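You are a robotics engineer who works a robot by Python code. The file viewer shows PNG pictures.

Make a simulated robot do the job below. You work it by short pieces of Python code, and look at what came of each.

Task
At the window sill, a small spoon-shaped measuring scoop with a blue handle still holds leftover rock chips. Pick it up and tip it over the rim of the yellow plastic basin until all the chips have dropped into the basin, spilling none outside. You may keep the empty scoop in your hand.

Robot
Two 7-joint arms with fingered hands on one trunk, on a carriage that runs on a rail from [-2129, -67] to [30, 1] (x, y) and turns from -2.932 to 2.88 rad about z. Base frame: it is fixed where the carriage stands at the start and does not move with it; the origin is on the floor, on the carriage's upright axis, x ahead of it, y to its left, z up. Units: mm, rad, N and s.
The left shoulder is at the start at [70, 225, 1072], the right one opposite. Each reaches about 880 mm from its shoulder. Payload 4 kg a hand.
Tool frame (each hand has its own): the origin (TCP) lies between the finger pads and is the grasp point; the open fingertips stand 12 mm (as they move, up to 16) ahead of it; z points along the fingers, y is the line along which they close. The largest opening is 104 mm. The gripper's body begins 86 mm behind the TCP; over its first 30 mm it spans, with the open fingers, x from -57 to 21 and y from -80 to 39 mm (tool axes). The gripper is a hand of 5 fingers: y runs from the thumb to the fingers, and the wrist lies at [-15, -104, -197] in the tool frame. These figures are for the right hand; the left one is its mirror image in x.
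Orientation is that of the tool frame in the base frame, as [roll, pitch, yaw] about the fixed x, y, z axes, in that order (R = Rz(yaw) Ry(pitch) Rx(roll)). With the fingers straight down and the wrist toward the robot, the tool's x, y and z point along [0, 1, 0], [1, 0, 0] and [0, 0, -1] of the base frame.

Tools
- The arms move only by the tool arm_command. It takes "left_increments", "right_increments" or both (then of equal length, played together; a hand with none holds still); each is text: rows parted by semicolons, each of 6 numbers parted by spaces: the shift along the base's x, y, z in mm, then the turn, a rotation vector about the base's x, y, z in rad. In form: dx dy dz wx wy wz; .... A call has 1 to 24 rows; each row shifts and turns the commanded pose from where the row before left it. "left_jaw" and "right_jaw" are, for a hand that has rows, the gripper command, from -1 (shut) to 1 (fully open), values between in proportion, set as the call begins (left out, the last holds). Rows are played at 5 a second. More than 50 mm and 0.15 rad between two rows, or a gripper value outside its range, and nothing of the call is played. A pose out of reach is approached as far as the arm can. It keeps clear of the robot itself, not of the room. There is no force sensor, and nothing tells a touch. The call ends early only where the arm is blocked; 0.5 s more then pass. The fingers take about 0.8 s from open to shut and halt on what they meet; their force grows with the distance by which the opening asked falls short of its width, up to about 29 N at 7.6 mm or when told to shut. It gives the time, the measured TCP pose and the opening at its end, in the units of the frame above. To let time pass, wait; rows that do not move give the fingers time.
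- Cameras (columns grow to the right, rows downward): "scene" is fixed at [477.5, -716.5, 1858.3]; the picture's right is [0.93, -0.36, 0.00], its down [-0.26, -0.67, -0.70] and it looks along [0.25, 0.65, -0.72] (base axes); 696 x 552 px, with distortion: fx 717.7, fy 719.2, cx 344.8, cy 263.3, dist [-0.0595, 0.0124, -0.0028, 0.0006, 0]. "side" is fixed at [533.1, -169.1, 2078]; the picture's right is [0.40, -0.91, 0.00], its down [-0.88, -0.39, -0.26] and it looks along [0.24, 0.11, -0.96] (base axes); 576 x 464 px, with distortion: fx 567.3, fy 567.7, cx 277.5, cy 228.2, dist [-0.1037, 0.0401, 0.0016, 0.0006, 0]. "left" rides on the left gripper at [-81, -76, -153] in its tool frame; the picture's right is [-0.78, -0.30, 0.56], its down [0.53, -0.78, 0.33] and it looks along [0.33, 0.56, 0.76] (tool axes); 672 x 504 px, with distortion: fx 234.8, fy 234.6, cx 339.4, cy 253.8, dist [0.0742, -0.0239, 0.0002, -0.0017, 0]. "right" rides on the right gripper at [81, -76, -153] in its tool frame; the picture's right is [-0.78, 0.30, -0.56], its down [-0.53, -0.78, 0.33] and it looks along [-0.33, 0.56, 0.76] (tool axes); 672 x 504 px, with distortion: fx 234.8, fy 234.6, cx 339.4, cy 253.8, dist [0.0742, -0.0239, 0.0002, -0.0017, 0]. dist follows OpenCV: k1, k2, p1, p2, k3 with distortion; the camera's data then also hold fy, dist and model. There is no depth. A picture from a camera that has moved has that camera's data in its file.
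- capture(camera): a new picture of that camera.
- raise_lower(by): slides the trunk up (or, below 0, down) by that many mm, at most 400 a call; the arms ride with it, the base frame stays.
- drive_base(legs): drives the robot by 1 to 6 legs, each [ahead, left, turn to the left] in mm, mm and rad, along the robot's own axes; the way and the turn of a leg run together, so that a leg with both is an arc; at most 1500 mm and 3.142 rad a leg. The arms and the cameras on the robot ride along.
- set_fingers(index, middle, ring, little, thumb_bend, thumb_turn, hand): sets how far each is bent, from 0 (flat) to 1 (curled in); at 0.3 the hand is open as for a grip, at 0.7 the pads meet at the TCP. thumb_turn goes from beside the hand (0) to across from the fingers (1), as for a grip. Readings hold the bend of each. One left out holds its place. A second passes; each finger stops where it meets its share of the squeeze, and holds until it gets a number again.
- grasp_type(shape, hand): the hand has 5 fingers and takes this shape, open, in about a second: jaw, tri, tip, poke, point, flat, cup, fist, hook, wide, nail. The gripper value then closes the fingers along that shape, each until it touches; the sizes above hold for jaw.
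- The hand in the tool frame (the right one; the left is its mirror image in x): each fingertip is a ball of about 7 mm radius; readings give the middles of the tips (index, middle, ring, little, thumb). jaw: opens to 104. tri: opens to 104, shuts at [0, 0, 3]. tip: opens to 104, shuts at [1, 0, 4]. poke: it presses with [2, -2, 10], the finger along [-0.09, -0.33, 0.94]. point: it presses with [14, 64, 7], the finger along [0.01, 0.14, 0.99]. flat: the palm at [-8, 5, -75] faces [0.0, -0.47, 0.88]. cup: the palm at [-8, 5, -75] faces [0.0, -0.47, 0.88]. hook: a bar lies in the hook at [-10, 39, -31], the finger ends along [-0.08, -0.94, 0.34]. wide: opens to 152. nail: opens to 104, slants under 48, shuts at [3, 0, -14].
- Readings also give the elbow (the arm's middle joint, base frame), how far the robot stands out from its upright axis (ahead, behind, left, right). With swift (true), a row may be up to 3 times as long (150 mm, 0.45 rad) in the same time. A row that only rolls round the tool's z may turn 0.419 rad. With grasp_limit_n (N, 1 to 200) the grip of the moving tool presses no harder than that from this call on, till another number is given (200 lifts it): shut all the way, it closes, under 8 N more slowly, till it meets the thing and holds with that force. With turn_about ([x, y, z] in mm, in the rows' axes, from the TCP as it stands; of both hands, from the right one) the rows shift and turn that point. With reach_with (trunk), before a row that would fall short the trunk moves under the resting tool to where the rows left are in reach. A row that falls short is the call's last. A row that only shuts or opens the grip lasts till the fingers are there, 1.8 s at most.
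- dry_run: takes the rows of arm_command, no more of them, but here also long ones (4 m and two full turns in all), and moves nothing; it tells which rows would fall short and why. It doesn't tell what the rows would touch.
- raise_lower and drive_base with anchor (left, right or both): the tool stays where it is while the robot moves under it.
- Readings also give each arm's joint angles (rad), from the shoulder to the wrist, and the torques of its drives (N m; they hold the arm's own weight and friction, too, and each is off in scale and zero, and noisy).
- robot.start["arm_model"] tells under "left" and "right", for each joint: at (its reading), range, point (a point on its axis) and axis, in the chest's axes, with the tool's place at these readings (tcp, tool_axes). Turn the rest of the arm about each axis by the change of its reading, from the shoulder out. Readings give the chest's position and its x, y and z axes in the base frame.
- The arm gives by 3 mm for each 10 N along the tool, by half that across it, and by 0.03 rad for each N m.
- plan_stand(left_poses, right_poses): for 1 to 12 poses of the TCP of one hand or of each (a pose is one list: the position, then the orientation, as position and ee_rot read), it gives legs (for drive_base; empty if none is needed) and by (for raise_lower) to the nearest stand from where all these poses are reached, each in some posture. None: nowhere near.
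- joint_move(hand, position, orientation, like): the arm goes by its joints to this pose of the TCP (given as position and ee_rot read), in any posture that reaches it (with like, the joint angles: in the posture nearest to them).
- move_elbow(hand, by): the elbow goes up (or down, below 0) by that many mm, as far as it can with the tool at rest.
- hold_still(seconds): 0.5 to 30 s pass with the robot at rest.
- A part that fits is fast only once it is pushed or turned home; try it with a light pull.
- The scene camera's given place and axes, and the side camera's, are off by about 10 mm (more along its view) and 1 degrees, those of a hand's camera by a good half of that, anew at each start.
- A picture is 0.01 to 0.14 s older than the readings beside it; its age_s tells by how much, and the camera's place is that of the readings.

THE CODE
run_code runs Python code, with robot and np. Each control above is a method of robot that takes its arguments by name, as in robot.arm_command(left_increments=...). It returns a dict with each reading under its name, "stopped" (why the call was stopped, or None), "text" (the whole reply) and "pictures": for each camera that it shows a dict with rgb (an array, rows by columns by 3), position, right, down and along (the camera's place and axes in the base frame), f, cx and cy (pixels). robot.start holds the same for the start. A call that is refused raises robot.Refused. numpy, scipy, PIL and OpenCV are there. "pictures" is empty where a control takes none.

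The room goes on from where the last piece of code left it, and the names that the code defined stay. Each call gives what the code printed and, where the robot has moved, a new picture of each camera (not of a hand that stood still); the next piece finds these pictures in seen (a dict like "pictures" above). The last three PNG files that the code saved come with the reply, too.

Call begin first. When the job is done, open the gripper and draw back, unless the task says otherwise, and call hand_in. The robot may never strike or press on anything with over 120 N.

Request:
begin()

```text
The code runs in /workdir/runs/start0.
clock: 0.0
left_position: [602.9, 132.8, 1368.2]
left_ee_rot: [3.141, 0.0, 1.573]
left_grip_width: 103.9
left_shape: jaw
left_bend: [0.3, 0.3, 0.3, 0.3, 0.3, 0.97]
left_fingertips: [[-5.4, 58.4, 2.6], [10.8, 59.6, 3.9], [28.2, 60.1, 0.1], [43.2, 56.6, -18.3], [1.1, -58.8, 1.9]]
left_joint angles: [2.32, -0.021, -0.738, 0.298, 0.784, -1.89, 0.232]
left_joint torques: [16.94, 0.59, 1.25, 3.9, -0.22, 0.9, 0.22]
left_elbow: [307.7, 203.6, 1314.2]
right_position: [449.2, -273.5, 1347.5]
right_ee_rot: [3.141, 0.002, 1.57]
right_grip_width: 103.5
right_shape: jaw
right_bend: [0.3, 0.3, 0.3, 0.3, 0.3, 0.97]
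right_fingertips: [[6.1, 58.7, 2.4], [-10.9, 58.9, 4.2], [-28.1, 58.7, -0.4], [-43.0, 56.5, -19.2], [0.1, -58.9, 2.4]]
right_joint angles: [2.485, 0.731, -1.347, 1.295, -1.478, 2.011, -2.534]
right_joint torques: [12.62, -3.7, 6.28, -3.73, -0.3, -0.65, 0.13]
right_elbow: [229.3, -439.8, 1281.3]
trunk travel left (down, up): [-567.0, 373.0]
robot x, y, heading: [1.9, 1.1, -0.002]
stands out: [679.0, 2353.0, 290.0, 510.0]
chest position: [0.4, -0.3, 1070.7]
chest axes: [[1.0, 0.0, 0.0], [0.0, 1.0, 0.0], [0.0, 0.0, 1.0]]
at 0 s; pictures: scene, right, left, side
```

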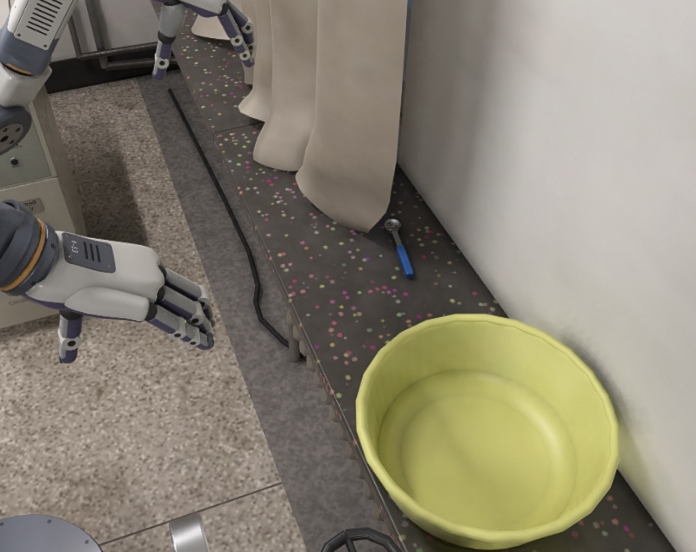

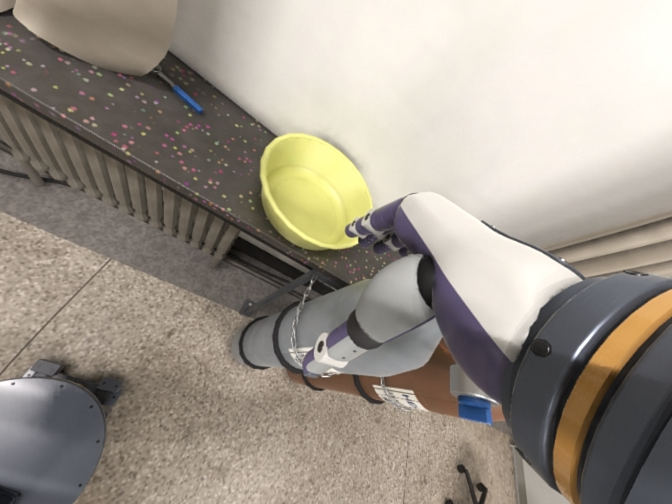

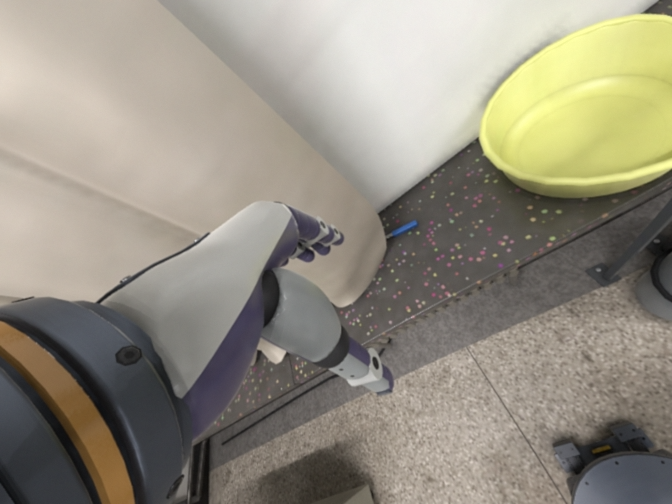

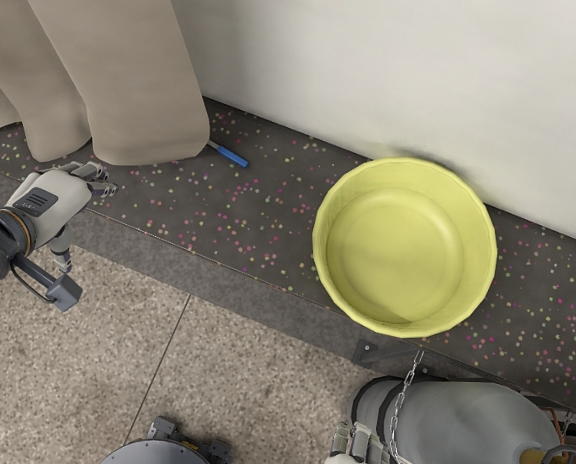

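```python
import cv2, numpy as np
from PIL import Image
S=robot.start
print(S.keys())
P=S['pictures']
for k,v in P.items():
    print(k,{a:b for a,b in v.items() if a!='rgb'})
print(S['arm_model'])
def crop(p,x0,y0,x1,y1,s,name):
    im=p['rgb'][y0:y1,x0:x1]
    im=cv2.resize(im,None,fx=s,fy=s,interpolation=cv2.INTER_CUBIC)
    Image.fromarray(im).save(name)
crop(P['scene'],350,190,450,300,8,'a.png')
crop(P['side'],180,110,280,200,8,'b.png')
crop(P['right'],130,40,230,130,8,'c.png')
```

```text
dict_keys(['stopped', 'text', 'clock', 'left_position', 'left_ee_rot', 'left_grip_width', 'left_shape', 'left_bend', 'left_fingertips', 'left_joint angles', 'left_joint torques', 'left_elbow', 'right_position', 'right_ee_rot', 'right_grip_width', 'right_shape', 'right_bend', 'right_fingertips', 'right_joint angles', 'right_joint torques', 'right_elbow', 'trunk travel left (down, up)', 'robot x, y, heading', 'stands out', 'chest position', 'chest axes', 'pictures', 'arm_model'])
scene {'position': array([ 477.5, -716.5, 1858.3]), 'right': array([ 0.9333, -0.3591,  0.    ]), 'down': array([-0.2572, -0.6685, -0.6979]), 'along': array([ 0.2506,  0.6513, -0.7162]), 'f': 717.7, 'cx': 344.8, 'cy': 263.3, 'fy': 719.2, 'dist': array([-0.0595,  0.0124, -0.0028,  0.0006,  0.    ]), 'model': 'radial', 'age_s': 0.06}
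right {'position': array([ 371. , -193.6, 1499.9]), 'right': array([ 0.2968, -0.7762,  0.5564]), 'down': array([-0.776 , -0.5355, -0.3333]), 'along': array([ 0.5566, -0.3328, -0.7612]), 'f': 234.8, 'cx': 339.4, 'cy': 253.8, 'fy': 234.6, 'dist': array([ 0.0742, -0.0239,  0.0002, -0.0017,  0.    ]), 'model': 'radial', 'age_s': 0.021}
left {'position': array([ 526.6,   51.8, 1520.4]), 'right': array([-0.2952, -0.7758, -0.5576]), 'down': array([-0.7776,  0.5342, -0.3315]), 'along': array([ 0.5551,  0.3358, -0.761 ]), 'f': 234.8, 'cx': 339.4, 'cy': 253.8, 'fy': 234.6, 'dist': array([ 0.0742, -0.0239,  0.0002, -0.0017,  0.    ]), 'model': 'radial', 'age_s': 0.022}
side {'position': array([ 533.1, -169.1, 2078. ]), 'right': array([ 0.4042, -0.9147,  0.    ]), 'down': array([-0.8825, -0.39  , -0.263 ]), 'along': array([ 0.2405,  0.1063, -0.9648]), 'f': 567.3, 'cx': 277.5, 'cy': 228.2, 'fy': 567.7, 'dist': array([-0.1037,  0.0401,  0.0016,  0.0006,  0.    ]), 'model': 'radial', 'age_s': 0.061}
{'left': {'at': [2.31902, -0.02094, -0.73793, 0.29863, 0.784, -1.89072, 0.23143], 'range': [[-1.15192, 2.96706], [-0.40143, 2.56563], [-2.56563, 2.56563], [0.03491, 2.51327], [-2.86234, 2.86234], [-2.00713, 2.00713], [-3.00197, 3.00197]], 'point': [[70.0, 155.0, 0.0], [70.0, 225.0, 0.0], [144.7, 222.8, 69.4], [308.8, 204.4, 241.9], [379.2, 194.8, 318.4], [498.6, 147.4, 494.0], [531.7, 147.4, 450.0]], 'axis': [[0.0, -1.0, 0.0], [-0.6804, 0.0, 0.7328], [-0.7327, 0.021, -0.6802], [0.4464, -0.7397, -0.5036], [-0.5491, 0.218, -0.8069], [-0.1829, -0.9733, -0.1385], [-0.6015, -0.0007, 0.7989]], 'slides': [False, False, False, False, False, False, False], 'tcp': [603.0, 132.5, 296.7], 'tool_axes': [[-0.0003, 1.0, 0.0006], [1.0, 0.0003, -0.0004], [-0.0004, 0.0006, -1.0]]}, 'right': {'at': [2.48465,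 0.73164, -1.34757, 1.29469, -1.4776, 2.00992, -2.53492], 'range': [[-1.15192, 2.96706], [-0.40143, 2.56563], [-2.56563, 2.56563], [0.03491, 2.51327], [-2.86234, 2.86234], [-2.00713, 2.00713], [-3.00197, 3.00197]], 'point': [[70.0, -155.0, 0.0], [70.0, -225.0, 0.0], [116.3, -293.2, 60.1], [228.9, -437.7, 213.4], [271.0, -401.6, 301.7], [344.6, -289.4, 473.0], [377.7, -289.4, 429.1]], 'axis': [[0.0, -1.0, 0.0], [0.7919, 0.0, -0.6107], [0.4544, -0.6681, 0.5892], [-0.8626, -0.1648, 0.4783], [0.3379, 0.516, 0.7871], [-0.4552, 0.8216, -0.3431], [0.6019, 0.0, -0.7986]], 'slides': [False, False, False, False, False, False, False], 'tcp': [449.0, -274.4, 275.8], 'tool_axes': [[0.0001, 1.0, 0.0], [1.0, -0.0001, 0.0001], [0.0001, 0.0, -1.0]]}}
at 0 s; pictures: a.png, b.png, c.png
```

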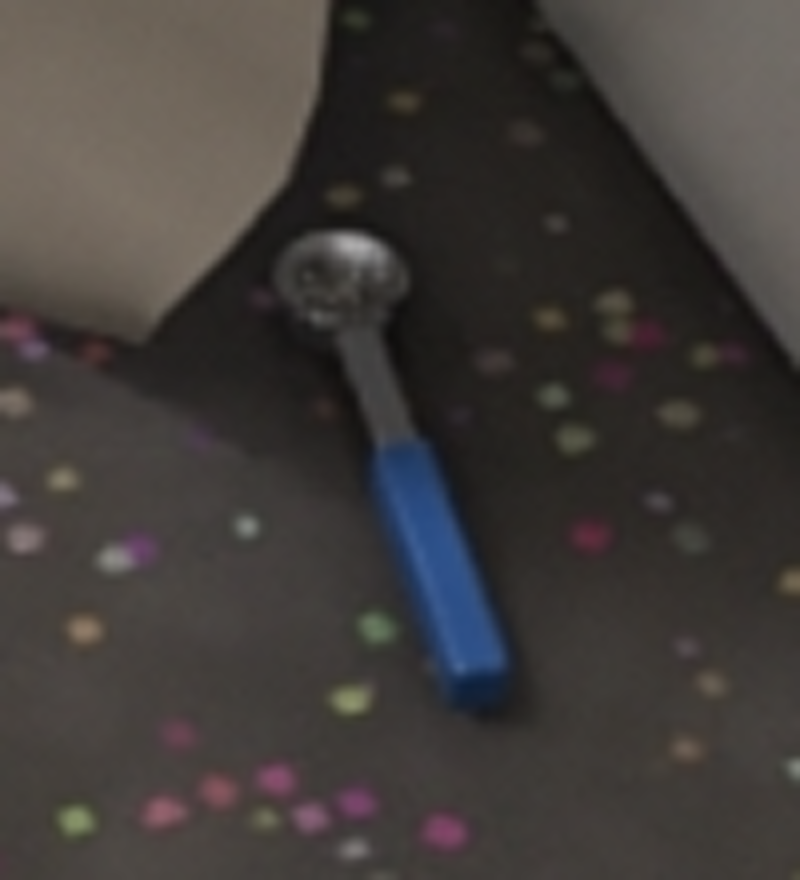

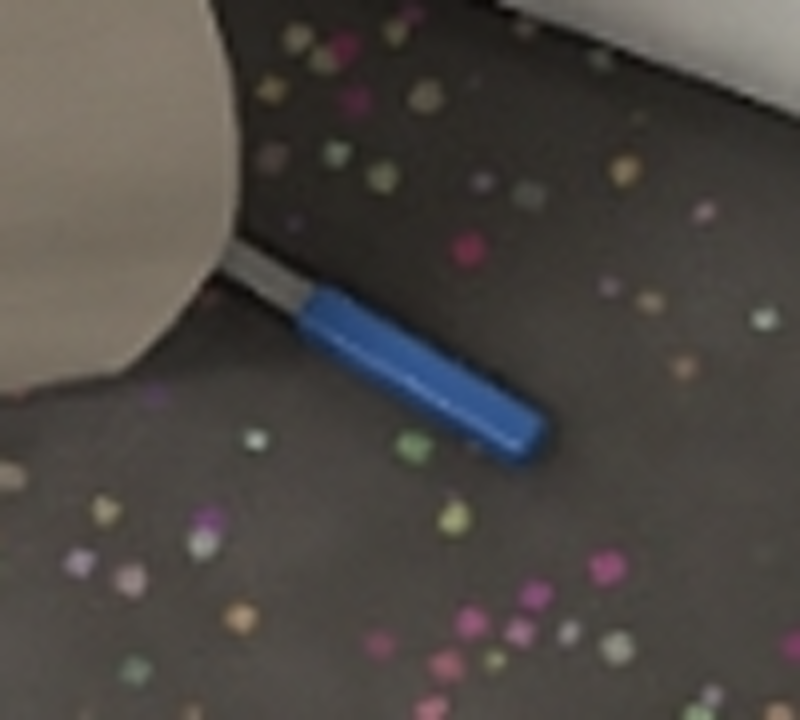

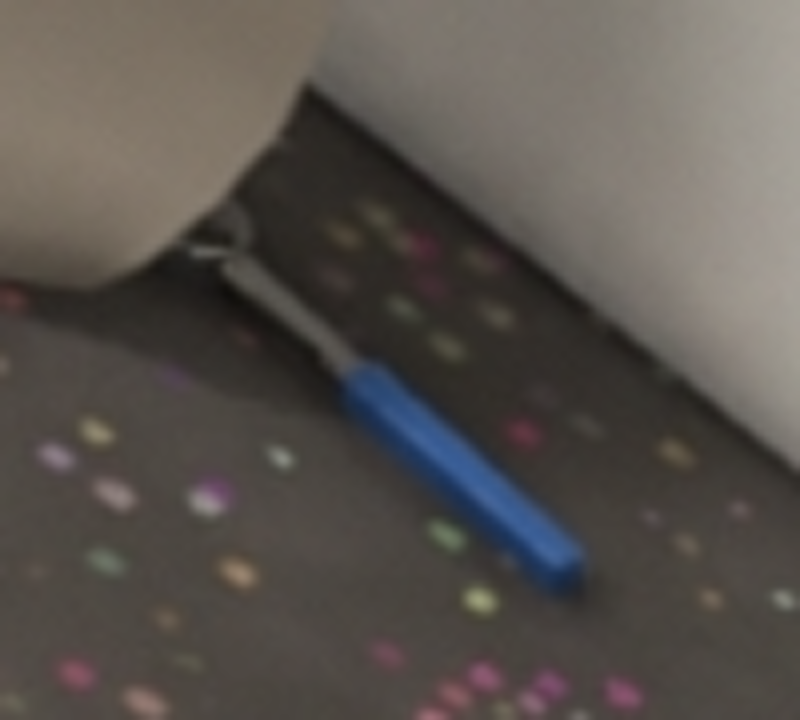

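```python
from scipy.spatial.transform import Rotation as Rot
def Kof(p): return np.array([[p['f'],0,p['cx']],[0,p['fy'],p['cy']],[0,0,1.]])
def Rof(p):
    R=np.array([p['right'],p['down'],p['along']],float)
    u,s,vt=np.linalg.svd(R); return u@vt
def ray(p,uv):
    n=cv2.undistortPointsIter(np.array([[uv]],float),Kof(p),np.array(p['dist'],float),None,None,(cv2.TERM_CRITERIA_COUNT|cv2.TERM_CRITERIA_EPS,100,1e-9))[0,0]
    d=Rof(p).T@np.array([n[0],n[1],1]); return np.array(p['position'],float),d/np.linalg.norm(d)
def proj(p,X):
    X=np.atleast_2d(np.array(X,float))
    Xc=(X-p['position'])@Rof(p).T
    return cv2.projectPoints(Xc,np.zeros(3),np.zeros(3),Kof(p),np.array(p['dist'],float))[0][:,0]
def tri(obs):
    A=np.zeros((3,3));b=np.zeros(3);rs=[]
    for p,uv in obs:
        o,d=ray(p,uv);M=np.eye(3)-np.outer(d,d);A+=M;b+=M@o;rs.append((o,M))
    X=np.linalg.solve(A,b)
    return X.round(1),[round(float(np.linalg.norm(M@(X-o))),1) for o,M in rs]
def onz(p,uv,z):
    o,d=ray(p,uv); return (o+d*(z-o[2])/d[2]).round(1)
def c2(x0,y0,s,u,v): return (x0+(u+.5)/s-.5,y0+(v+.5)/s-.5)
sc=lambda u,v:(P['scene'],c2(350,190,8,u,v))
sd=lambda u,v:(P['side'],c2(180,110,8,u,v))
rt=lambda u,v:(P['right'],c2(130,40,8,u,v))
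print('yellow dot',tri([sc(351,699),sd(454,518),rt(480,600)]))
print('green dot',tri([sc(377,627),sd(413,445),rt(447,534)]))
print('red dot',tri([sc(591,537),sd(469,248),rt(524,433)]))
print('white dot',tri([sc(246,525),sd(255,439),rt(280,457)]))
print('orange dot',tri([sc(85,629),sd(241,617),rt(238,572)]))
print('handle end top',tri([sc(478,668),sd(532,437),rt(568,560)]))
print('handle start top',tri([sc(405,443),sd(318,300),rt(360,372)]))
print('neck',tri([sc(358,330),rt(232,260)]))
```

```text
yellow dot (array([892.8,  91.2, 909.2]), [12.7, 7.0, 6.5])
green dot (array([907.9, 110.9, 908.5]), [12.8, 7.0, 6.6])
red dot (array([968. , 122.3, 906.8]), [13.5, 7.1, 7.4])
white dot (array([892.1, 151.8, 908.3]), [12.2, 6.9, 6.1])
orange dot (array([843.6, 132.3, 909.2]), [11.8, 6.7, 5.7])
handle end top (array([918.1,  79. , 922.7]), [13.2, 7.2, 6.9])
handle start top (array([931.7, 151.7, 921. ]), [11.6, 7.4, 6.2])
neck (array([926.2, 185.3, 929.2]), [8.2, 8.2])
at 0 s; pictures: none, as the robot has not moved
```

```python
z=908
for nm,p,pts in [('scene wall',P['scene'],[(400,168),(450,240),(500,308),(620,472),(670,540)]),
 ('side wall',P['side'],[(205,97),(290,128),(360,155),(500,210),(570,238)]),
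 ('scene front',P['scene'],[(215,135),(290,300),(330,385),(395,525)]),
 ('side front',P['side'],[(90,210),(190,252),(330,310),(500,383)]),
 ('scene curtain',P['scene'],[(297,180),(310,205),(340,223),(368,232),(386,212),(392,190)]),
 ('side curtain',P['side'],[(95,155),(120,165),(160,163),(195,156),(208,140),(208,120)]),
 ]:
    print(nm,[onz(p,uv,z)[:2].tolist() for uv in pts])
# basin rim
from scipy.optimize import least_squares
rim={'scene':[(357,410),(375,360),(420,324),(480,315),(540,330),(590,368),(617,430),(608,485),(570,522),(500,541),(440,528),(390,488),(362,445)],
'side':[(313,240),(325,200),(355,170),(400,157),(445,167),(480,197),(496,250),(485,295),(455,324),(405,337),(360,325),(325,288)],
'right':[(260,165),(272,142),(297,133),(325,142),(352,165),(371,200),(335,249),(305,243),(275,218),(263,190)]}
for zz in [1000,1020,1040,1060]:
  out=[]
  for k,pts in rim.items():
    Q=np.array([onz(P[k],uv,zz)[:2] for uv in pts])
    r=least_squares(lambda c:np.linalg.norm(Q-c[:2],axis=1)-c[2],[900,-200,150])
    out.append((k,r.x.round(0).tolist(),round(float(np.std(r.fun)),1)))
  print(zz,out)
for k in ['scene','side','left','right']:
    Image.fromarray(cv2.resize(P[k]['rgb'],None,fx=2,fy=2,interpolation=cv2.INTER_CUBIC)).save(k+'.png')
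```

```text
scene wall [[1020.6, 368.7], [1019.8, 133.3], [1024.0, -51.6], [1031.6, -392.6], [1034.7, -504.3]]
side wall [[1043.5, 238.9], [1050.3, 28.7], [1053.3, -139.8], [1059.8, -469.0], [1063.0, -632.7]]
scene front [[681.9, 626.6], [687.5, 98.2], [691.1, -95.7], [694.1, -345.4]]
side front [[697.2, 350.9], [702.1, 108.3], [708.8, -209.8], [710.0, -584.5]]
scene curtain [[803.8, 409.2], [803.3, 324.9], [840.7, 253.5], [882.0, 210.1], [937.4, 250.8], [975.7, 308.5]]
side curtain [[815.1, 403.7], [816.5, 339.7], [856.6, 259.3], [902.8, 195.0], [949.3, 185.3], [993.7, 206.9]]
1000 [('scene', [857.0, -280.0, 180.0], 1.3), ('side', [876.0, -293.0, 182.0], 2.0), ('right', [898.0, -292.0, 192.0], 3.6)]
1020 [('scene', [848.0, -290.0, 176.0], 1.3), ('side', [869.0, -291.0, 179.0], 1.9), ('right', [877.0, -288.0, 184.0], 3.4)]
1040 [('scene', [839.0, -300.0, 172.0], 1.2), ('side', [863.0, -289.0, 176.0], 1.9), ('right', [856.0, -284.0, 176.0], 3.3)]
1060 [('scene', [830.0, -311.0, 168.0], 1.2), ('side', [857.0, -286.0, 172.0], 1.8), ('right', [835.0, -280.0, 169.0], 3.1)]
at 0 s; pictures: side.png, left.png, right.png
```

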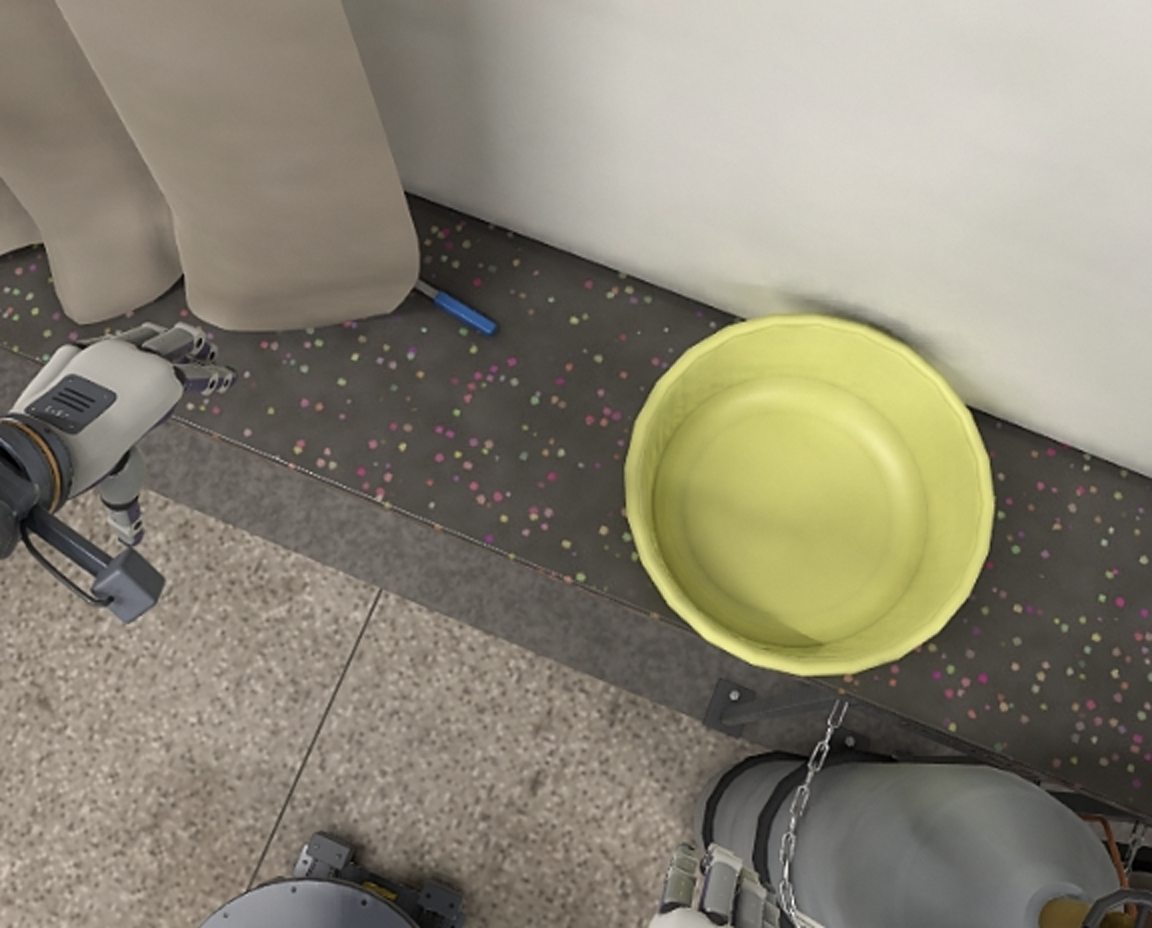

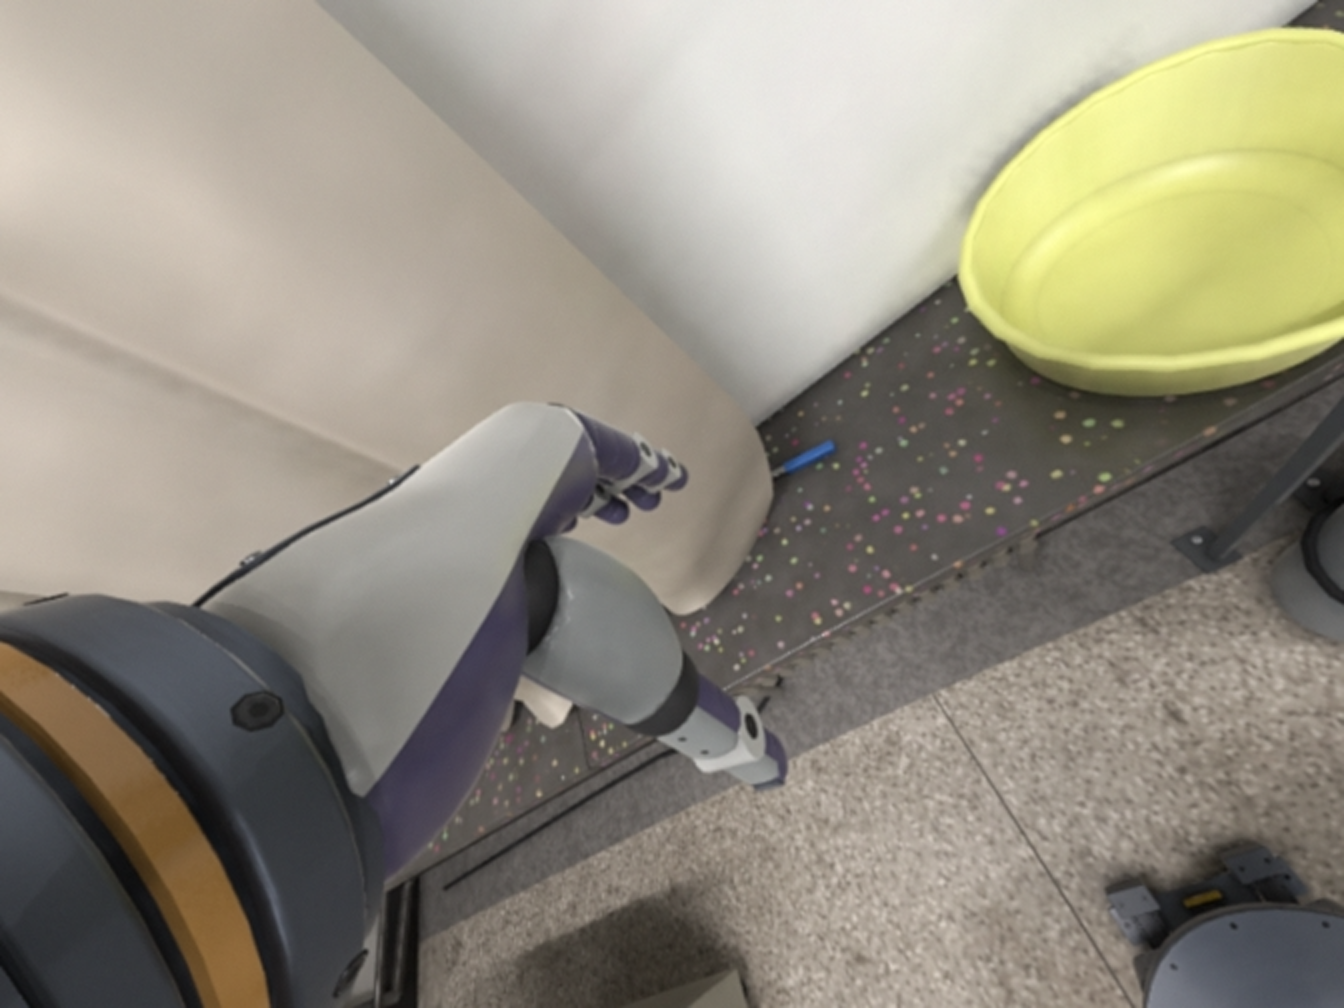

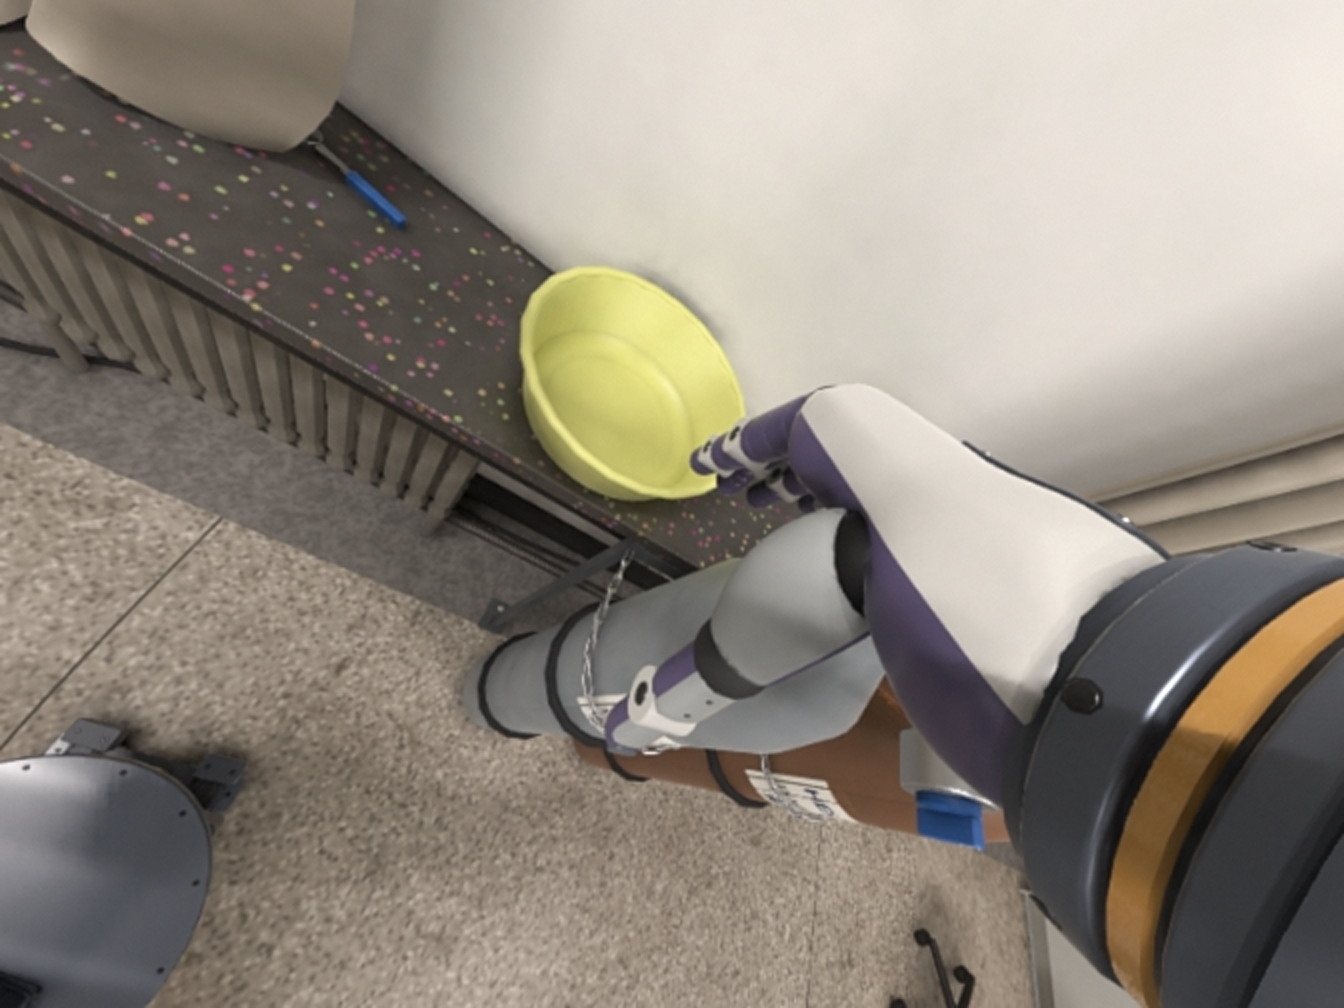

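```python
crop(P['side'],320,340,576,464,4,'a.png')
crop(P['scene'],0,0,420,300,2.5,'b.png')
crop(P['scene'],250,440,470,552,4,'c.png')
AM=S['arm_model']
def fk(hand,q,full=False):
    m=AM[hand]; R=np.eye(3); t=np.zeros(3); pts=[];axs=[]
    for i in range(7):
        a=np.array(m['axis'][i]);a=a/np.linalg.norm(a);p=np.array(m['point'][i])
        pts.append(R@p+t);axs.append(R@a)
        Ri=Rot.from_rotvec(a*(q[i]-m['at'][i])).as_matrix()
        t=R@(p-Ri@p)+t; R=R@Ri
    T=np.array(m['tool_axes']).T
    u,s,vt=np.linalg.svd(T);T=u@vt
    if full: return R@np.array(m['tcp'])+t,R@T,np.array(pts),np.array(axs)
    return R@np.array(m['tcp'])+t,R@T
for h in ['left','right']:
    print(fk(h,AM[h]['at']))
    print(np.round(fk(h,[0,0,0,0.0,0,0,0],True)[2]))
Rd=Rot.from_euler('xyz',[np.pi,0,np.pi/2]).as_matrix()
def eul(R): return Rot.from_matrix(R).as_euler('xyz').tolist()
Rg=Rot.from_euler('z',-0.18).as_matrix()@Rd
print(robot.plan_stand(left_poses=[[922,110,915]+eul(Rg),[900,60,1100]+eul(Rg)]))
```

```text
(array([603. , 132.5, 296.7]), array([[-2.99879909e-04,  9.99999875e-01, -4.00089878e-04],
       [ 9.99999775e-01,  3.00119908e-04,  5.99939817e-04],
       [ 6.00059817e-04, -3.99909878e-04, -9.99999740e-01]]))
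[[  70.  155.    0.]
 [  70.  225.    0.]
 [  70.  225. -102.]
 [  90.  225. -340.]
 [  70.  225. -442.]
 [  70.  225. -660.]
 [  70.  225. -715.]]
(array([ 449. , -274.4,  275.8]), array([[ 9.99999990e-05,  9.99999990e-01,  9.99999990e-05],
       [ 9.99999995e-01, -9.99999990e-05, -4.99999993e-09],
       [ 4.99999985e-09,  9.99999990e-05, -9.99999995e-01]]))
[[  70. -155.    0.]
 [  70. -225.    0.]
 [  70. -225. -102.]
 [  90. -225. -340.]
 [  70. -225. -442.]
 [  70. -225. -660.]
 [  70. -225. -715.]]
{'stopped': None, 'text': 'legs: [[30.3, 0.9, 0.0], [0.0, 0.0, -1.047]]\nby: 100.0', 'legs': [[30.3, 0.9, 0.0], [0.0, 0.0, -1.047]], 'by': 100.0, 'pictures': {}}
at 0 s; pictures: scene, side, a.png, b.png, c.png
```

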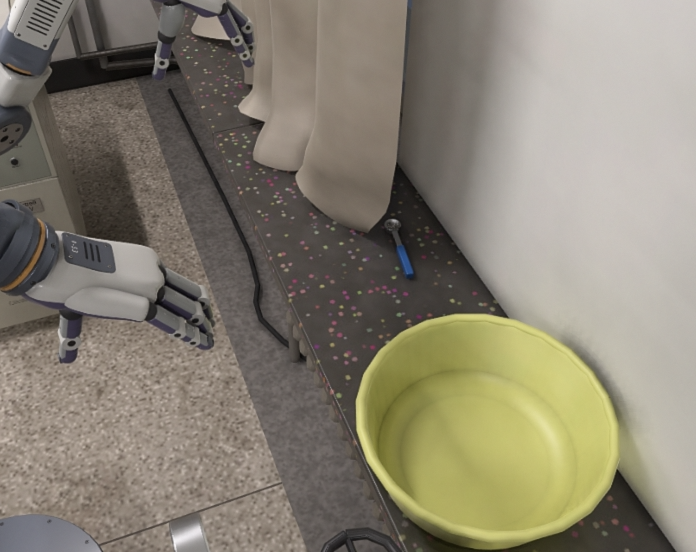

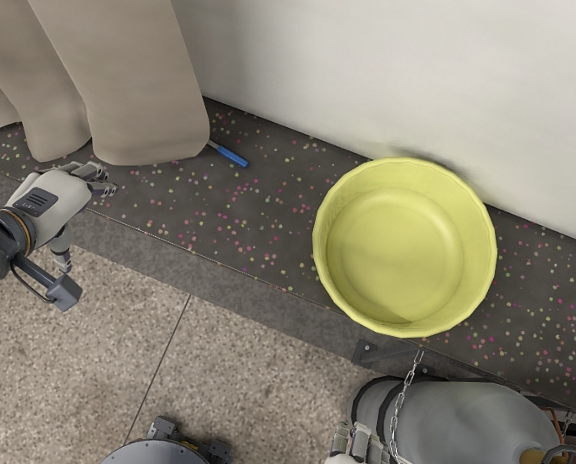

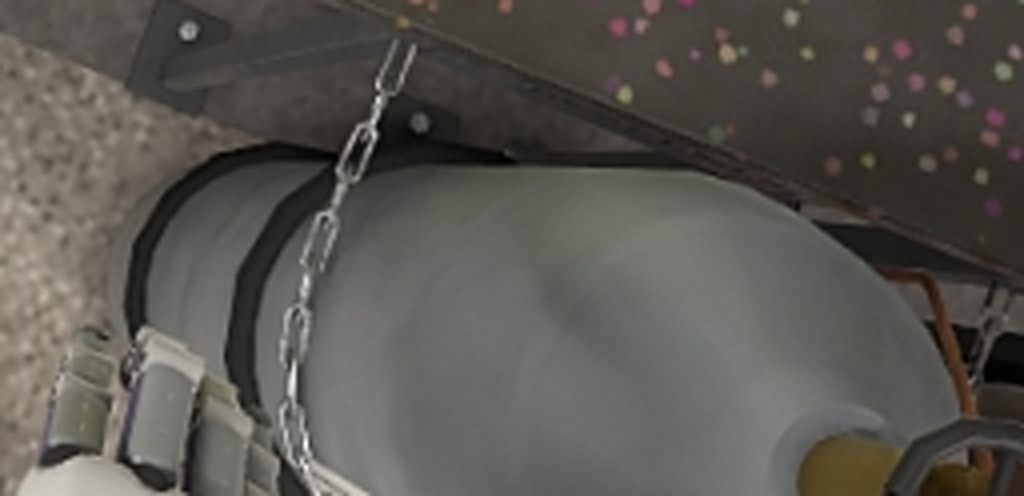

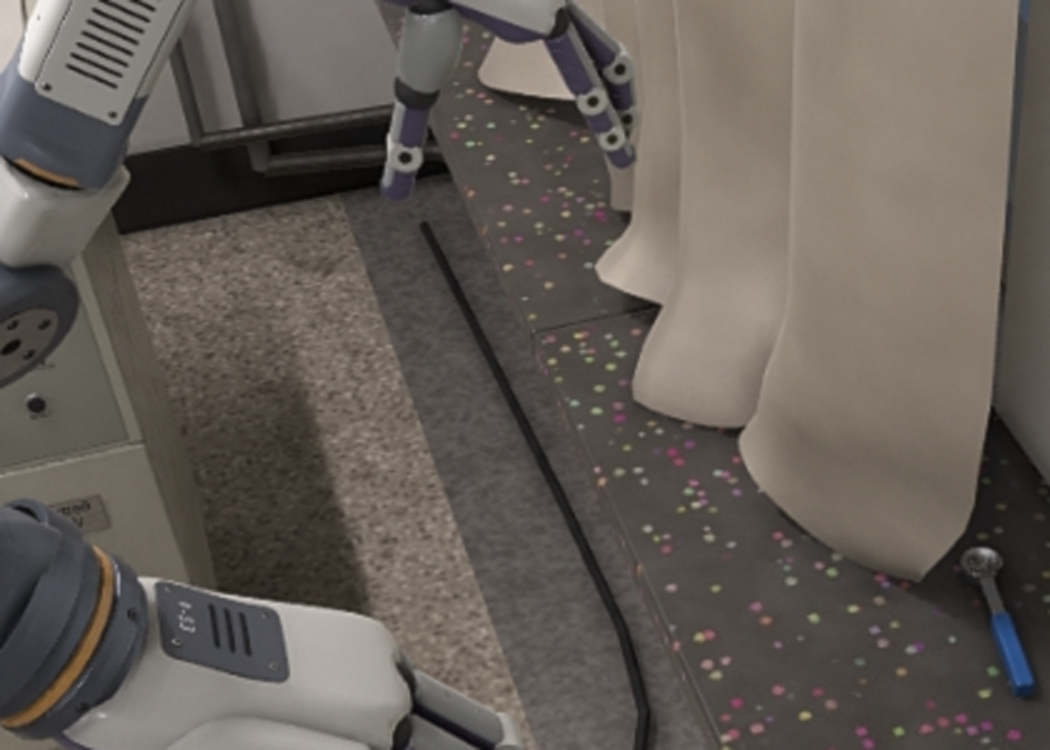

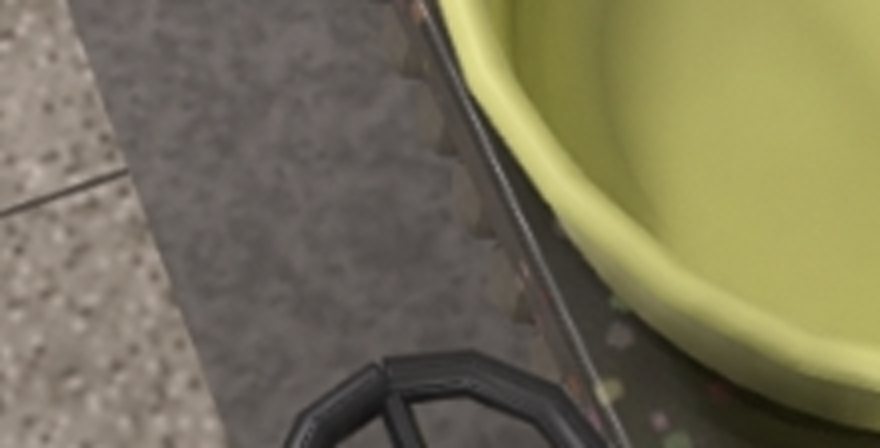

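```python
print('valve',tri([(P['scene'],(362,565)),(P['side'],(573,478))]))
print('curtain corner',tri([(P['scene'],(367.5,231.5)),(P['side'],(195,156.5)),(P['right'],(142,76))]))
print('curtain left',tri([(P['scene'],(296,176)),(P['side'],(95,153)),(P['right'],(14,12))]))
for uv in [(0,500),(200,500),(336,500),(500,500),(100,400),(300,400)]:
    print(uv,onz(P['right'],uv,0),onz(P['right'],uv,900))
def Rz(a): return Rot.from_euler('z',a).as_matrix()
def rv(v): return Rot.from_rotvec(v).as_matrix()
def ik(hand,pos,R,chest,head,q0,w=0.0,qref=None):
    Rc=Rz(head); p=Rc.T@(np.array(pos)-chest); Rr=Rc.T@R
    rg=np.array(AM[hand]['range'])
    qref=q0 if qref is None else qref
    def f(q):
        t,Rq=fk(hand,q)
        return np.r_[(t-p),300*Rot.from_matrix(Rq@Rr.T).as_rotvec(),0.5*(q-qref)]
    r=least_squares(f,np.clip(q0,rg[:,0]+.021,rg[:,1]-.021),bounds=(rg[:,0]+.02,rg[:,1]-.02),max_nfev=60)
    return r.x,np.linalg.norm(r.fun[:6])
qL=np.array(S['left_joint angles'])
for head in [-0.5,-0.7,-0.9,-1.05]:
  for cz in [1070,1170,1270]:
    q,e=ik('left',[922,110,915],Rg,np.array([30,1,cz]),head,qL)
    pts=fk('left',q,True)[2]@Rz(head).T+[30,1,cz]
    print(head,cz,q.round(2),round(e,1),pts[3].round(),pts[5].round())
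```

```text
valve (array([ 563.8, -542. , 1363.4]), [6.3, 6.3])
curtain corner (array([881.4, 189.2, 937.1]), [11.2, 11.6, 6.1])
curtain left (array([802.7, 384.6, 949.8]), [11.8, 6.2, 7.0])
(0, 500) [-166.   -18.5    0. ] [ 156.2 -123.6  900. ]
(200, 500) [ -33.8 -653.4    0. ] [ 209.1 -377.5  900. ]
(336, 500) [   68.6 -1362.9     0. ] [ 250.1 -661.3  900. ]
(500, 500) [  326.1 -3006.      0. ] [  353.1 -1318.4   900. ]
(100, 400) [185.2 -95.2   0. ] [ 296.7 -154.3  900. ]
(300, 400) [ 423.9 -949.9    0. ] [ 392.2 -496.1  900. ]
-0.5 1070 [ 1.31  0.74 -0.68  0.79  0.79 -1.27  0.17] 0.0 [ 529.  234. 1019.] [ 822.  144. 1112.]
-0.5 1170 [ 1.14  0.73 -0.67  0.78  0.8  -1.09  0.19] 0.0 [ 518.  238. 1074.] [ 822.  144. 1112.]
-0.5 1270 [ 1.04  0.64 -0.67  0.6   0.81 -0.87  0.13] 0.0 [ 511.  216. 1143.] [ 822.  144. 1112.]
-0.7 1070 [ 1.09  1.08 -0.53  1.02  0.88 -1.31  0.23] 0.0 [ 539.  252. 1007.] [ 822.  144. 1112.]
-0.7 1170 [ 0.83  1.04 -0.43  1.01  0.86 -1.13  0.26] 0.0 [ 526.  256. 1063.] [ 822.  144. 1112.]
-0.7 1270 [ 0.75  0.99 -0.55  0.88  0.91 -0.89  0.26] 0.0 [ 519.  247. 1139.] [ 822.  144. 1112.]
-0.9 1070 [ 0.7   0.95  0.5   1.14  0.37 -1.57 -0.09] 0.0 [555. 155. 935.] [ 822.  144. 1112.]
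-0.9 1170 [ 0.52  0.82  0.65  1.14  0.32 -1.41 -0.14] 0.0 [528. 146. 984.] [ 822.  144. 1112.]
-0.9 1270 [ 0.3   0.87  0.47  1.01  0.56 -1.1  -0.  ] 0.0 [ 507.  190. 1073.] [ 822.  144. 1112.]
-1.05 1070 [ 0.51  1.    0.88  1.18  0.28 -1.62 -0.21] 0.0 [562. 117. 926.] [ 822.  143. 1112.]
-1.05 1170 [ 0.19  0.93  0.92  1.17  0.45 -1.4  -0.12] 0.1 [528. 150. 984.] [ 822.  143. 1112.]
-1.05 1270 [ 0.08  0.85  0.87  1.05  0.52 -1.15 -0.11] 0.0 [ 506.  158. 1060.] [ 822.  144. 1112.]
at 0 s; pictures: none, as the robot has not moved
```

```python
print(tri([(P['scene'],(186,520)),(P['right'],(455,380))]))
print(tri([(P['scene'],(186,520)),(P['right'],(475,368))]))
print(proj(P['right'],[[564,-542,1363],[564,-542,1300],[564,-542,1200]]))
for zz in [1400,1300,1200,1100,1000,0]: print(zz,onz(P['scene'],(188,530),zz),onz(P['right'],(475,385),zz),onz(P['right'],(475,410),zz))
crop(P['right'],380,280,560,504,4,'a.png')
crop(P['scene'],0,460,300,552,3,'b.png')
```

```text
(array([ 448. , -448.1, 1326.8]), [1.1, 1.1])
(array([ 455.9, -455. , 1345.1]), [6.1, 6.1])
[[525.86873306 314.9819376 ]
 [477.89578622 320.01671335]
 [424.09838416 325.84107909]]
1400 [ 452.7 -492.1 1400. ] [ 419.1 -361.1 1400. ] [ 404.8 -360.1 1400. ]
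1300 [ 447.3 -443.1 1300. ] [ 467.2 -528.7 1300. ] [ 438.6 -526.7 1300. ]
1200 [ 441.9 -394.2 1200. ] [ 515.3 -696.3 1200. ] [ 472.4 -693.4 1200. ]
1100 [ 436.5 -345.2 1100. ] [ 563.4 -863.9 1100. ] [ 506.3 -860.  1100. ]
1000 [ 431.1 -296.2 1000. ] [  611.5 -1031.6  1000. ] [  540.1 -1026.6  1000. ]
0 [377.  193.4  -0. ] [ 1092.5 -2707.8     0. ] [  878.3 -2693.1     0. ]
at 0 s; pictures: a.png, b.png
```

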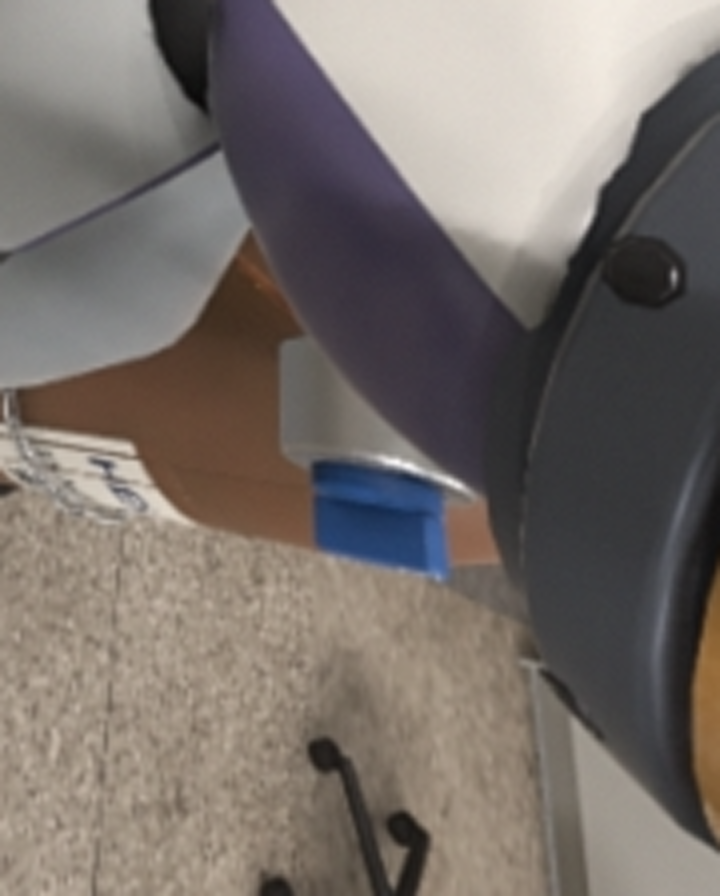

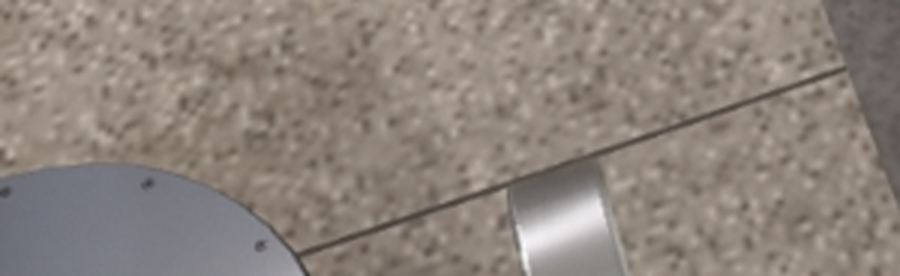

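```python
Bt=np.array([95,0,-3.])
def Rpour(phi,psi,th):
    d=np.array([np.cos(psi),np.sin(psi),0]); ax=np.cross(d,[0,0,1])
    return Rz(phi)@Rd@rv(ax*th)
rg=np.array(AM['left']['range'])
def sim(head,cz,phi0,phi1,psi,verbose=False,thmax=150):
    ch=np.array([30,1,cz]); q,e=ik('left',[922,110,915],Rg,ch,head,np.array([0.83,1.04,-0.43,1.01,0.86,-1.13,0.26]))
    worst=9;em=0
    seq=[(np.array([900,100,1100.]),Rg)]
    for s in [.5,1]:
        seq.append((np.array([900,100,1100.])*(1-s)+s*np.array([850,-270,1110]),Rpour(-0.18*(1-s)+s*phi0,psi,0)))
    for s in np.linspace(0,1,9)[1:]:
        seq.append((np.array([850,-270,1110+90*s**3]),Rpour(phi0+(phi1-phi0)*s,psi,np.radians(thmax)*s)))
    for B,R in seq:
        q,e=ik('left',B-R@Bt,R,ch,head,q)
        pts=fk('left',q,True)[2]@Rz(head).T+ch
        m=np.min(np.minimum(q-rg[:,0],rg[:,1]-q)); worst=min(worst,m); em=max(em,e)
        if verbose: print(B.round(),q.round(2),round(e,1),pts[3].round(),pts[5].round())
    return round(worst,2),round(em,1)
import time;t0=time.time()
for head in [-0.8,-1.0]:
  for phi0,phi1,psi in [(-0.5,0.3,0.8),(-0.5,0.6,0.8),(-0.3,1.0,0.8),(-0.5,0.2,0.4),(-0.5,-0.3,0.2)]:
    print(head,phi0,phi1,psi,sim(head,1200,phi0,phi1,psi))
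print(time.time()-t0)
sim(-0.9,1200,-0.5,0.6,0.8,True)
```

```text
-0.8 -0.5 0.3 0.8 (np.float64(0.09), np.float64(94.7))
-0.8 -0.5 0.6 0.8 (np.float64(0.09), np.float64(74.7))
-0.8 -0.3 1.0 0.8 (np.float64(0.02), np.float64(60.3))
-0.8 -0.5 0.2 0.4 (np.float64(0.02), np.float64(33.5))
-0.8 -0.5 -0.3 0.2 (np.float64(0.02), np.float64(4.7))
-1.0 -0.5 0.3 0.8 (np.float64(0.09), np.float64(72.4))
-1.0 -0.5 0.6 0.8 (np.float64(0.02), np.float64(50.9))
-1.0 -0.3 1.0 0.8 (np.float64(0.02), np.float64(82.7))
-1.0 -0.5 0.2 0.4 (np.float64(0.29), np.float64(0.0))
-1.0 -0.5 -0.3 0.2 (np.float64(0.29), np.float64(0.0))
5.494897842407227
[ 900.  100. 1100.] [ 0.8   1.21 -0.15  1.33  0.79 -1.56  0.43] 0.0 [ 562.  202. 1128.] [ 783.   40. 1294.]
[ 875.  -85. 1105.] [ 1.12  0.86 -0.39  1.29  0.6  -1.65  0.46] 0.0 [ 580.   76. 1117.] [ 750. -126. 1299.]
[ 850. -270. 1110.] [ 1.38  0.5  -0.62  0.9   0.52 -1.5   0.45] 0.0 [ 557.  -55. 1160.] [ 720. -290. 1304.]
[ 850. -270. 1110.] [ 1.74  0.33 -0.67  0.12  0.71 -1.37  0.35] 2.9 [ 525. -102. 1270.] [ 785. -278. 1335.]
[ 850. -270. 1111.] [ 1.74  0.42 -0.56  0.12  0.82 -1.44  0.5 ] 36.3 [ 541.  -76. 1270.] [ 816. -228. 1335.]
[ 850. -270. 1115.] [ 1.71  0.5  -0.41  0.12  0.94 -1.47  0.66] 56.3 [ 557.  -48. 1261.] [ 846. -174. 1319.]
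[ 850. -270. 1121.] [ 1.66  0.59 -0.25  0.12  1.08 -1.45  0.8 ] 61.9 [ 570.  -22. 1245.] [ 871. -123. 1287.]
[ 850. -270. 1132.] [ 1.58  0.65 -0.09  0.12  1.24 -1.41  0.9 ] 54.2 [ 579.    0. 1223.] [ 888.  -80. 1245.]
[ 850. -270. 1148.] [ 1.49  0.69  0.1   0.12  1.41 -1.34  0.95] 36.5 [ 583.   15. 1197.] [ 896.  -52. 1195.]
[ 850. -270. 1170.] [ 1.38  0.68  0.3   0.12  1.6  -1.26  0.93] 13.8 [ 582.   19. 1170.] [ 896.  -44. 1142.]
[ 850. -270. 1200.] [ 1.34  0.65  0.56  0.05  1.76 -1.21  0.78] 7.1 [ 580.   14. 1156.] [ 885.  -62. 1095.]
at 0 s; pictures: none, as the robot has not moved
```

```python
print(sim(-0.95,1200,-0.3,0.2,0.3,True))
print(sim(-0.95,1200,-0.2,0.0,0.1,True))
print(robot.dry_run(right_increments='-40 0 0 0 0 0;-40 0 0 0 0 0;-30 0 0 0 0 0')['text'])
print(robot.dry_run(right_increments='-20 0 -100 0 0 0;-20 0 -100 0 0 0;-20 0 -100 0 0 0;-20 0 -100 0 0 0;-20 0 -100 0 0 0')['text'])
```

```text
[ 900.  100. 1100.] [ 0.63  1.19  0.11  1.36  0.73 -1.61  0.38] 0.0 [ 563.  187. 1113.] [ 783.   40. 1294.]
[ 875.  -85. 1105.] [ 1.06  0.84 -0.24  1.28  0.44 -1.71  0.47] 0.0 [ 579.   47. 1105.] [ 755. -138. 1299.]
[ 850. -270. 1110.] [ 1.39  0.46 -0.48  0.81  0.28 -1.54  0.55] 0.0 [ 549.  -91. 1161.] [ 727. -316. 1304.]
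[ 850. -270. 1110.] [ 1.41  0.5  -0.31  0.77  0.42 -1.52  0.62] 0.0 [ 557.  -78. 1171.] [ 765. -265. 1329.]
[ 850. -270. 1111.] [ 1.39  0.55 -0.13  0.78  0.56 -1.49  0.7 ] 0.0 [ 565.  -58. 1166.] [ 797. -206. 1331.]
[ 850. -270. 1115.] [ 1.3   0.59  0.07  0.84  0.7  -1.44  0.78] 0.0 [ 570.  -38. 1144.] [ 821. -146. 1312.]
[ 850. -270. 1121.] [ 1.17  0.6   0.3   0.93  0.84 -1.37  0.86] 0.0 [ 567.  -25. 1111.] [ 833.  -94. 1275.]
[ 850. -270. 1132.] [ 1.05  0.55  0.53  1.02  0.97 -1.29  0.92] 0.0 [ 554.  -24. 1073.] [ 834.  -56. 1226.]
[ 850. -270. 1148.] [ 0.96  0.45  0.74  1.1   1.1  -1.18  0.93] 0.0 [ 533.  -39. 1041.] [ 825.  -38. 1173.]
[ 850. -270. 1170.] [ 0.94  0.32  0.91  1.16  1.25 -1.08  0.9 ] 0.0 [ 506.  -68. 1022.] [ 810.  -44. 1123.]
[ 850. -270. 1200.] [ 0.98  0.18  1.07  1.18  1.42 -0.99  0.79] 0.0 [ 481. -107. 1023.] [ 793.  -73. 1085.]
(np.float64(0.3), np.float64(0.0))
[ 900.  100. 1100.] [ 0.63  1.19  0.11  1.36  0.73 -1.61  0.38] 0.0 [ 563.  187. 1113.] [ 783.   40. 1294.]
[ 875.  -85. 1105.] [ 1.08  0.82 -0.25  1.25  0.4  -1.71  0.51] 0.0 [ 580.   41. 1107.] [ 757. -144. 1299.]
[ 850. -270. 1110.] [ 1.45  0.45 -0.58  0.7   0.3  -1.52  0.65] 0.0 [ 547.  -98. 1179.] [ 732. -328. 1304.]
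[ 850. -270. 1110.] [ 1.37  0.54 -0.4   0.87  0.44 -1.49  0.75] 0.0 [ 562.  -65. 1160.] [ 751. -266. 1323.]
[ 850. -270. 1111.] [ 1.26  0.61 -0.19  1.01  0.59 -1.42  0.83] 0.0 [ 569.  -35. 1132.] [ 769. -201. 1320.]
[ 850. -270. 1115.] [ 1.11  0.64  0.04  1.14  0.74 -1.32  0.9 ] 0.0 [ 567.  -12. 1097.] [ 781. -140. 1298.]
[ 850. -270. 1121.] [ 0.96  0.61  0.28  1.23  0.88 -1.21  0.93] 0.0 [ 5.540e+02 -1.000e+00  1.059e+03] [ 789.  -90. 1258.]
[ 850. -270. 1132.] [ 0.85  0.53  0.5   1.28  1.03 -1.08  0.92] 0.0 [ 534.   -6. 1024.] [ 790.  -57. 1209.]
[ 850. -270. 1148.] [ 0.8   0.41  0.68  1.31  1.2  -0.97  0.85] 0.0 [509. -27. 999.] [ 787.  -44. 1157.]
[ 850. -270. 1170.] [ 0.82  0.28  0.84  1.3   1.39 -0.89  0.73] 0.0 [483. -62. 989.] [ 780.  -54. 1110.]
[ 850. -270. 1200.] [ 0.9   0.14  0.99  1.26  1.6  -0.85  0.57] 0.0 [ 461. -106. 1000.] [ 772.  -86. 1077.]
(np.float64(0.29), np.float64(0.0))
every row is in reach
right fingertips at the last pose, as now bent (base frame): [[397.0, -268.0, 1344.0], [398.0, -285.0, 1343.0], [398.0, -302.0, 1347.0], [396.0, -317.0, 1366.0], [280.0, -274.0, 1345.0]]
right hand would fall short: row 4, 5 (row 4: joint 4 at its end (1 is at the shoulder); short by 45.0 mm and 0.0 rad; the last pose is in reach with the trunk moved by 150.0 mm; with reach_with the robot looks for a place from which the rows are in reach)
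right fingertips at the last pose, as now bent (base frame): [[407.0, -268.0, 844.0], [408.0, -285.0, 843.0], [408.0, -302.0, 847.0], [406.0, -317.0, 866.0], [290.0, -274.0, 845.0]]
at 0 s; pictures: scene, side
```

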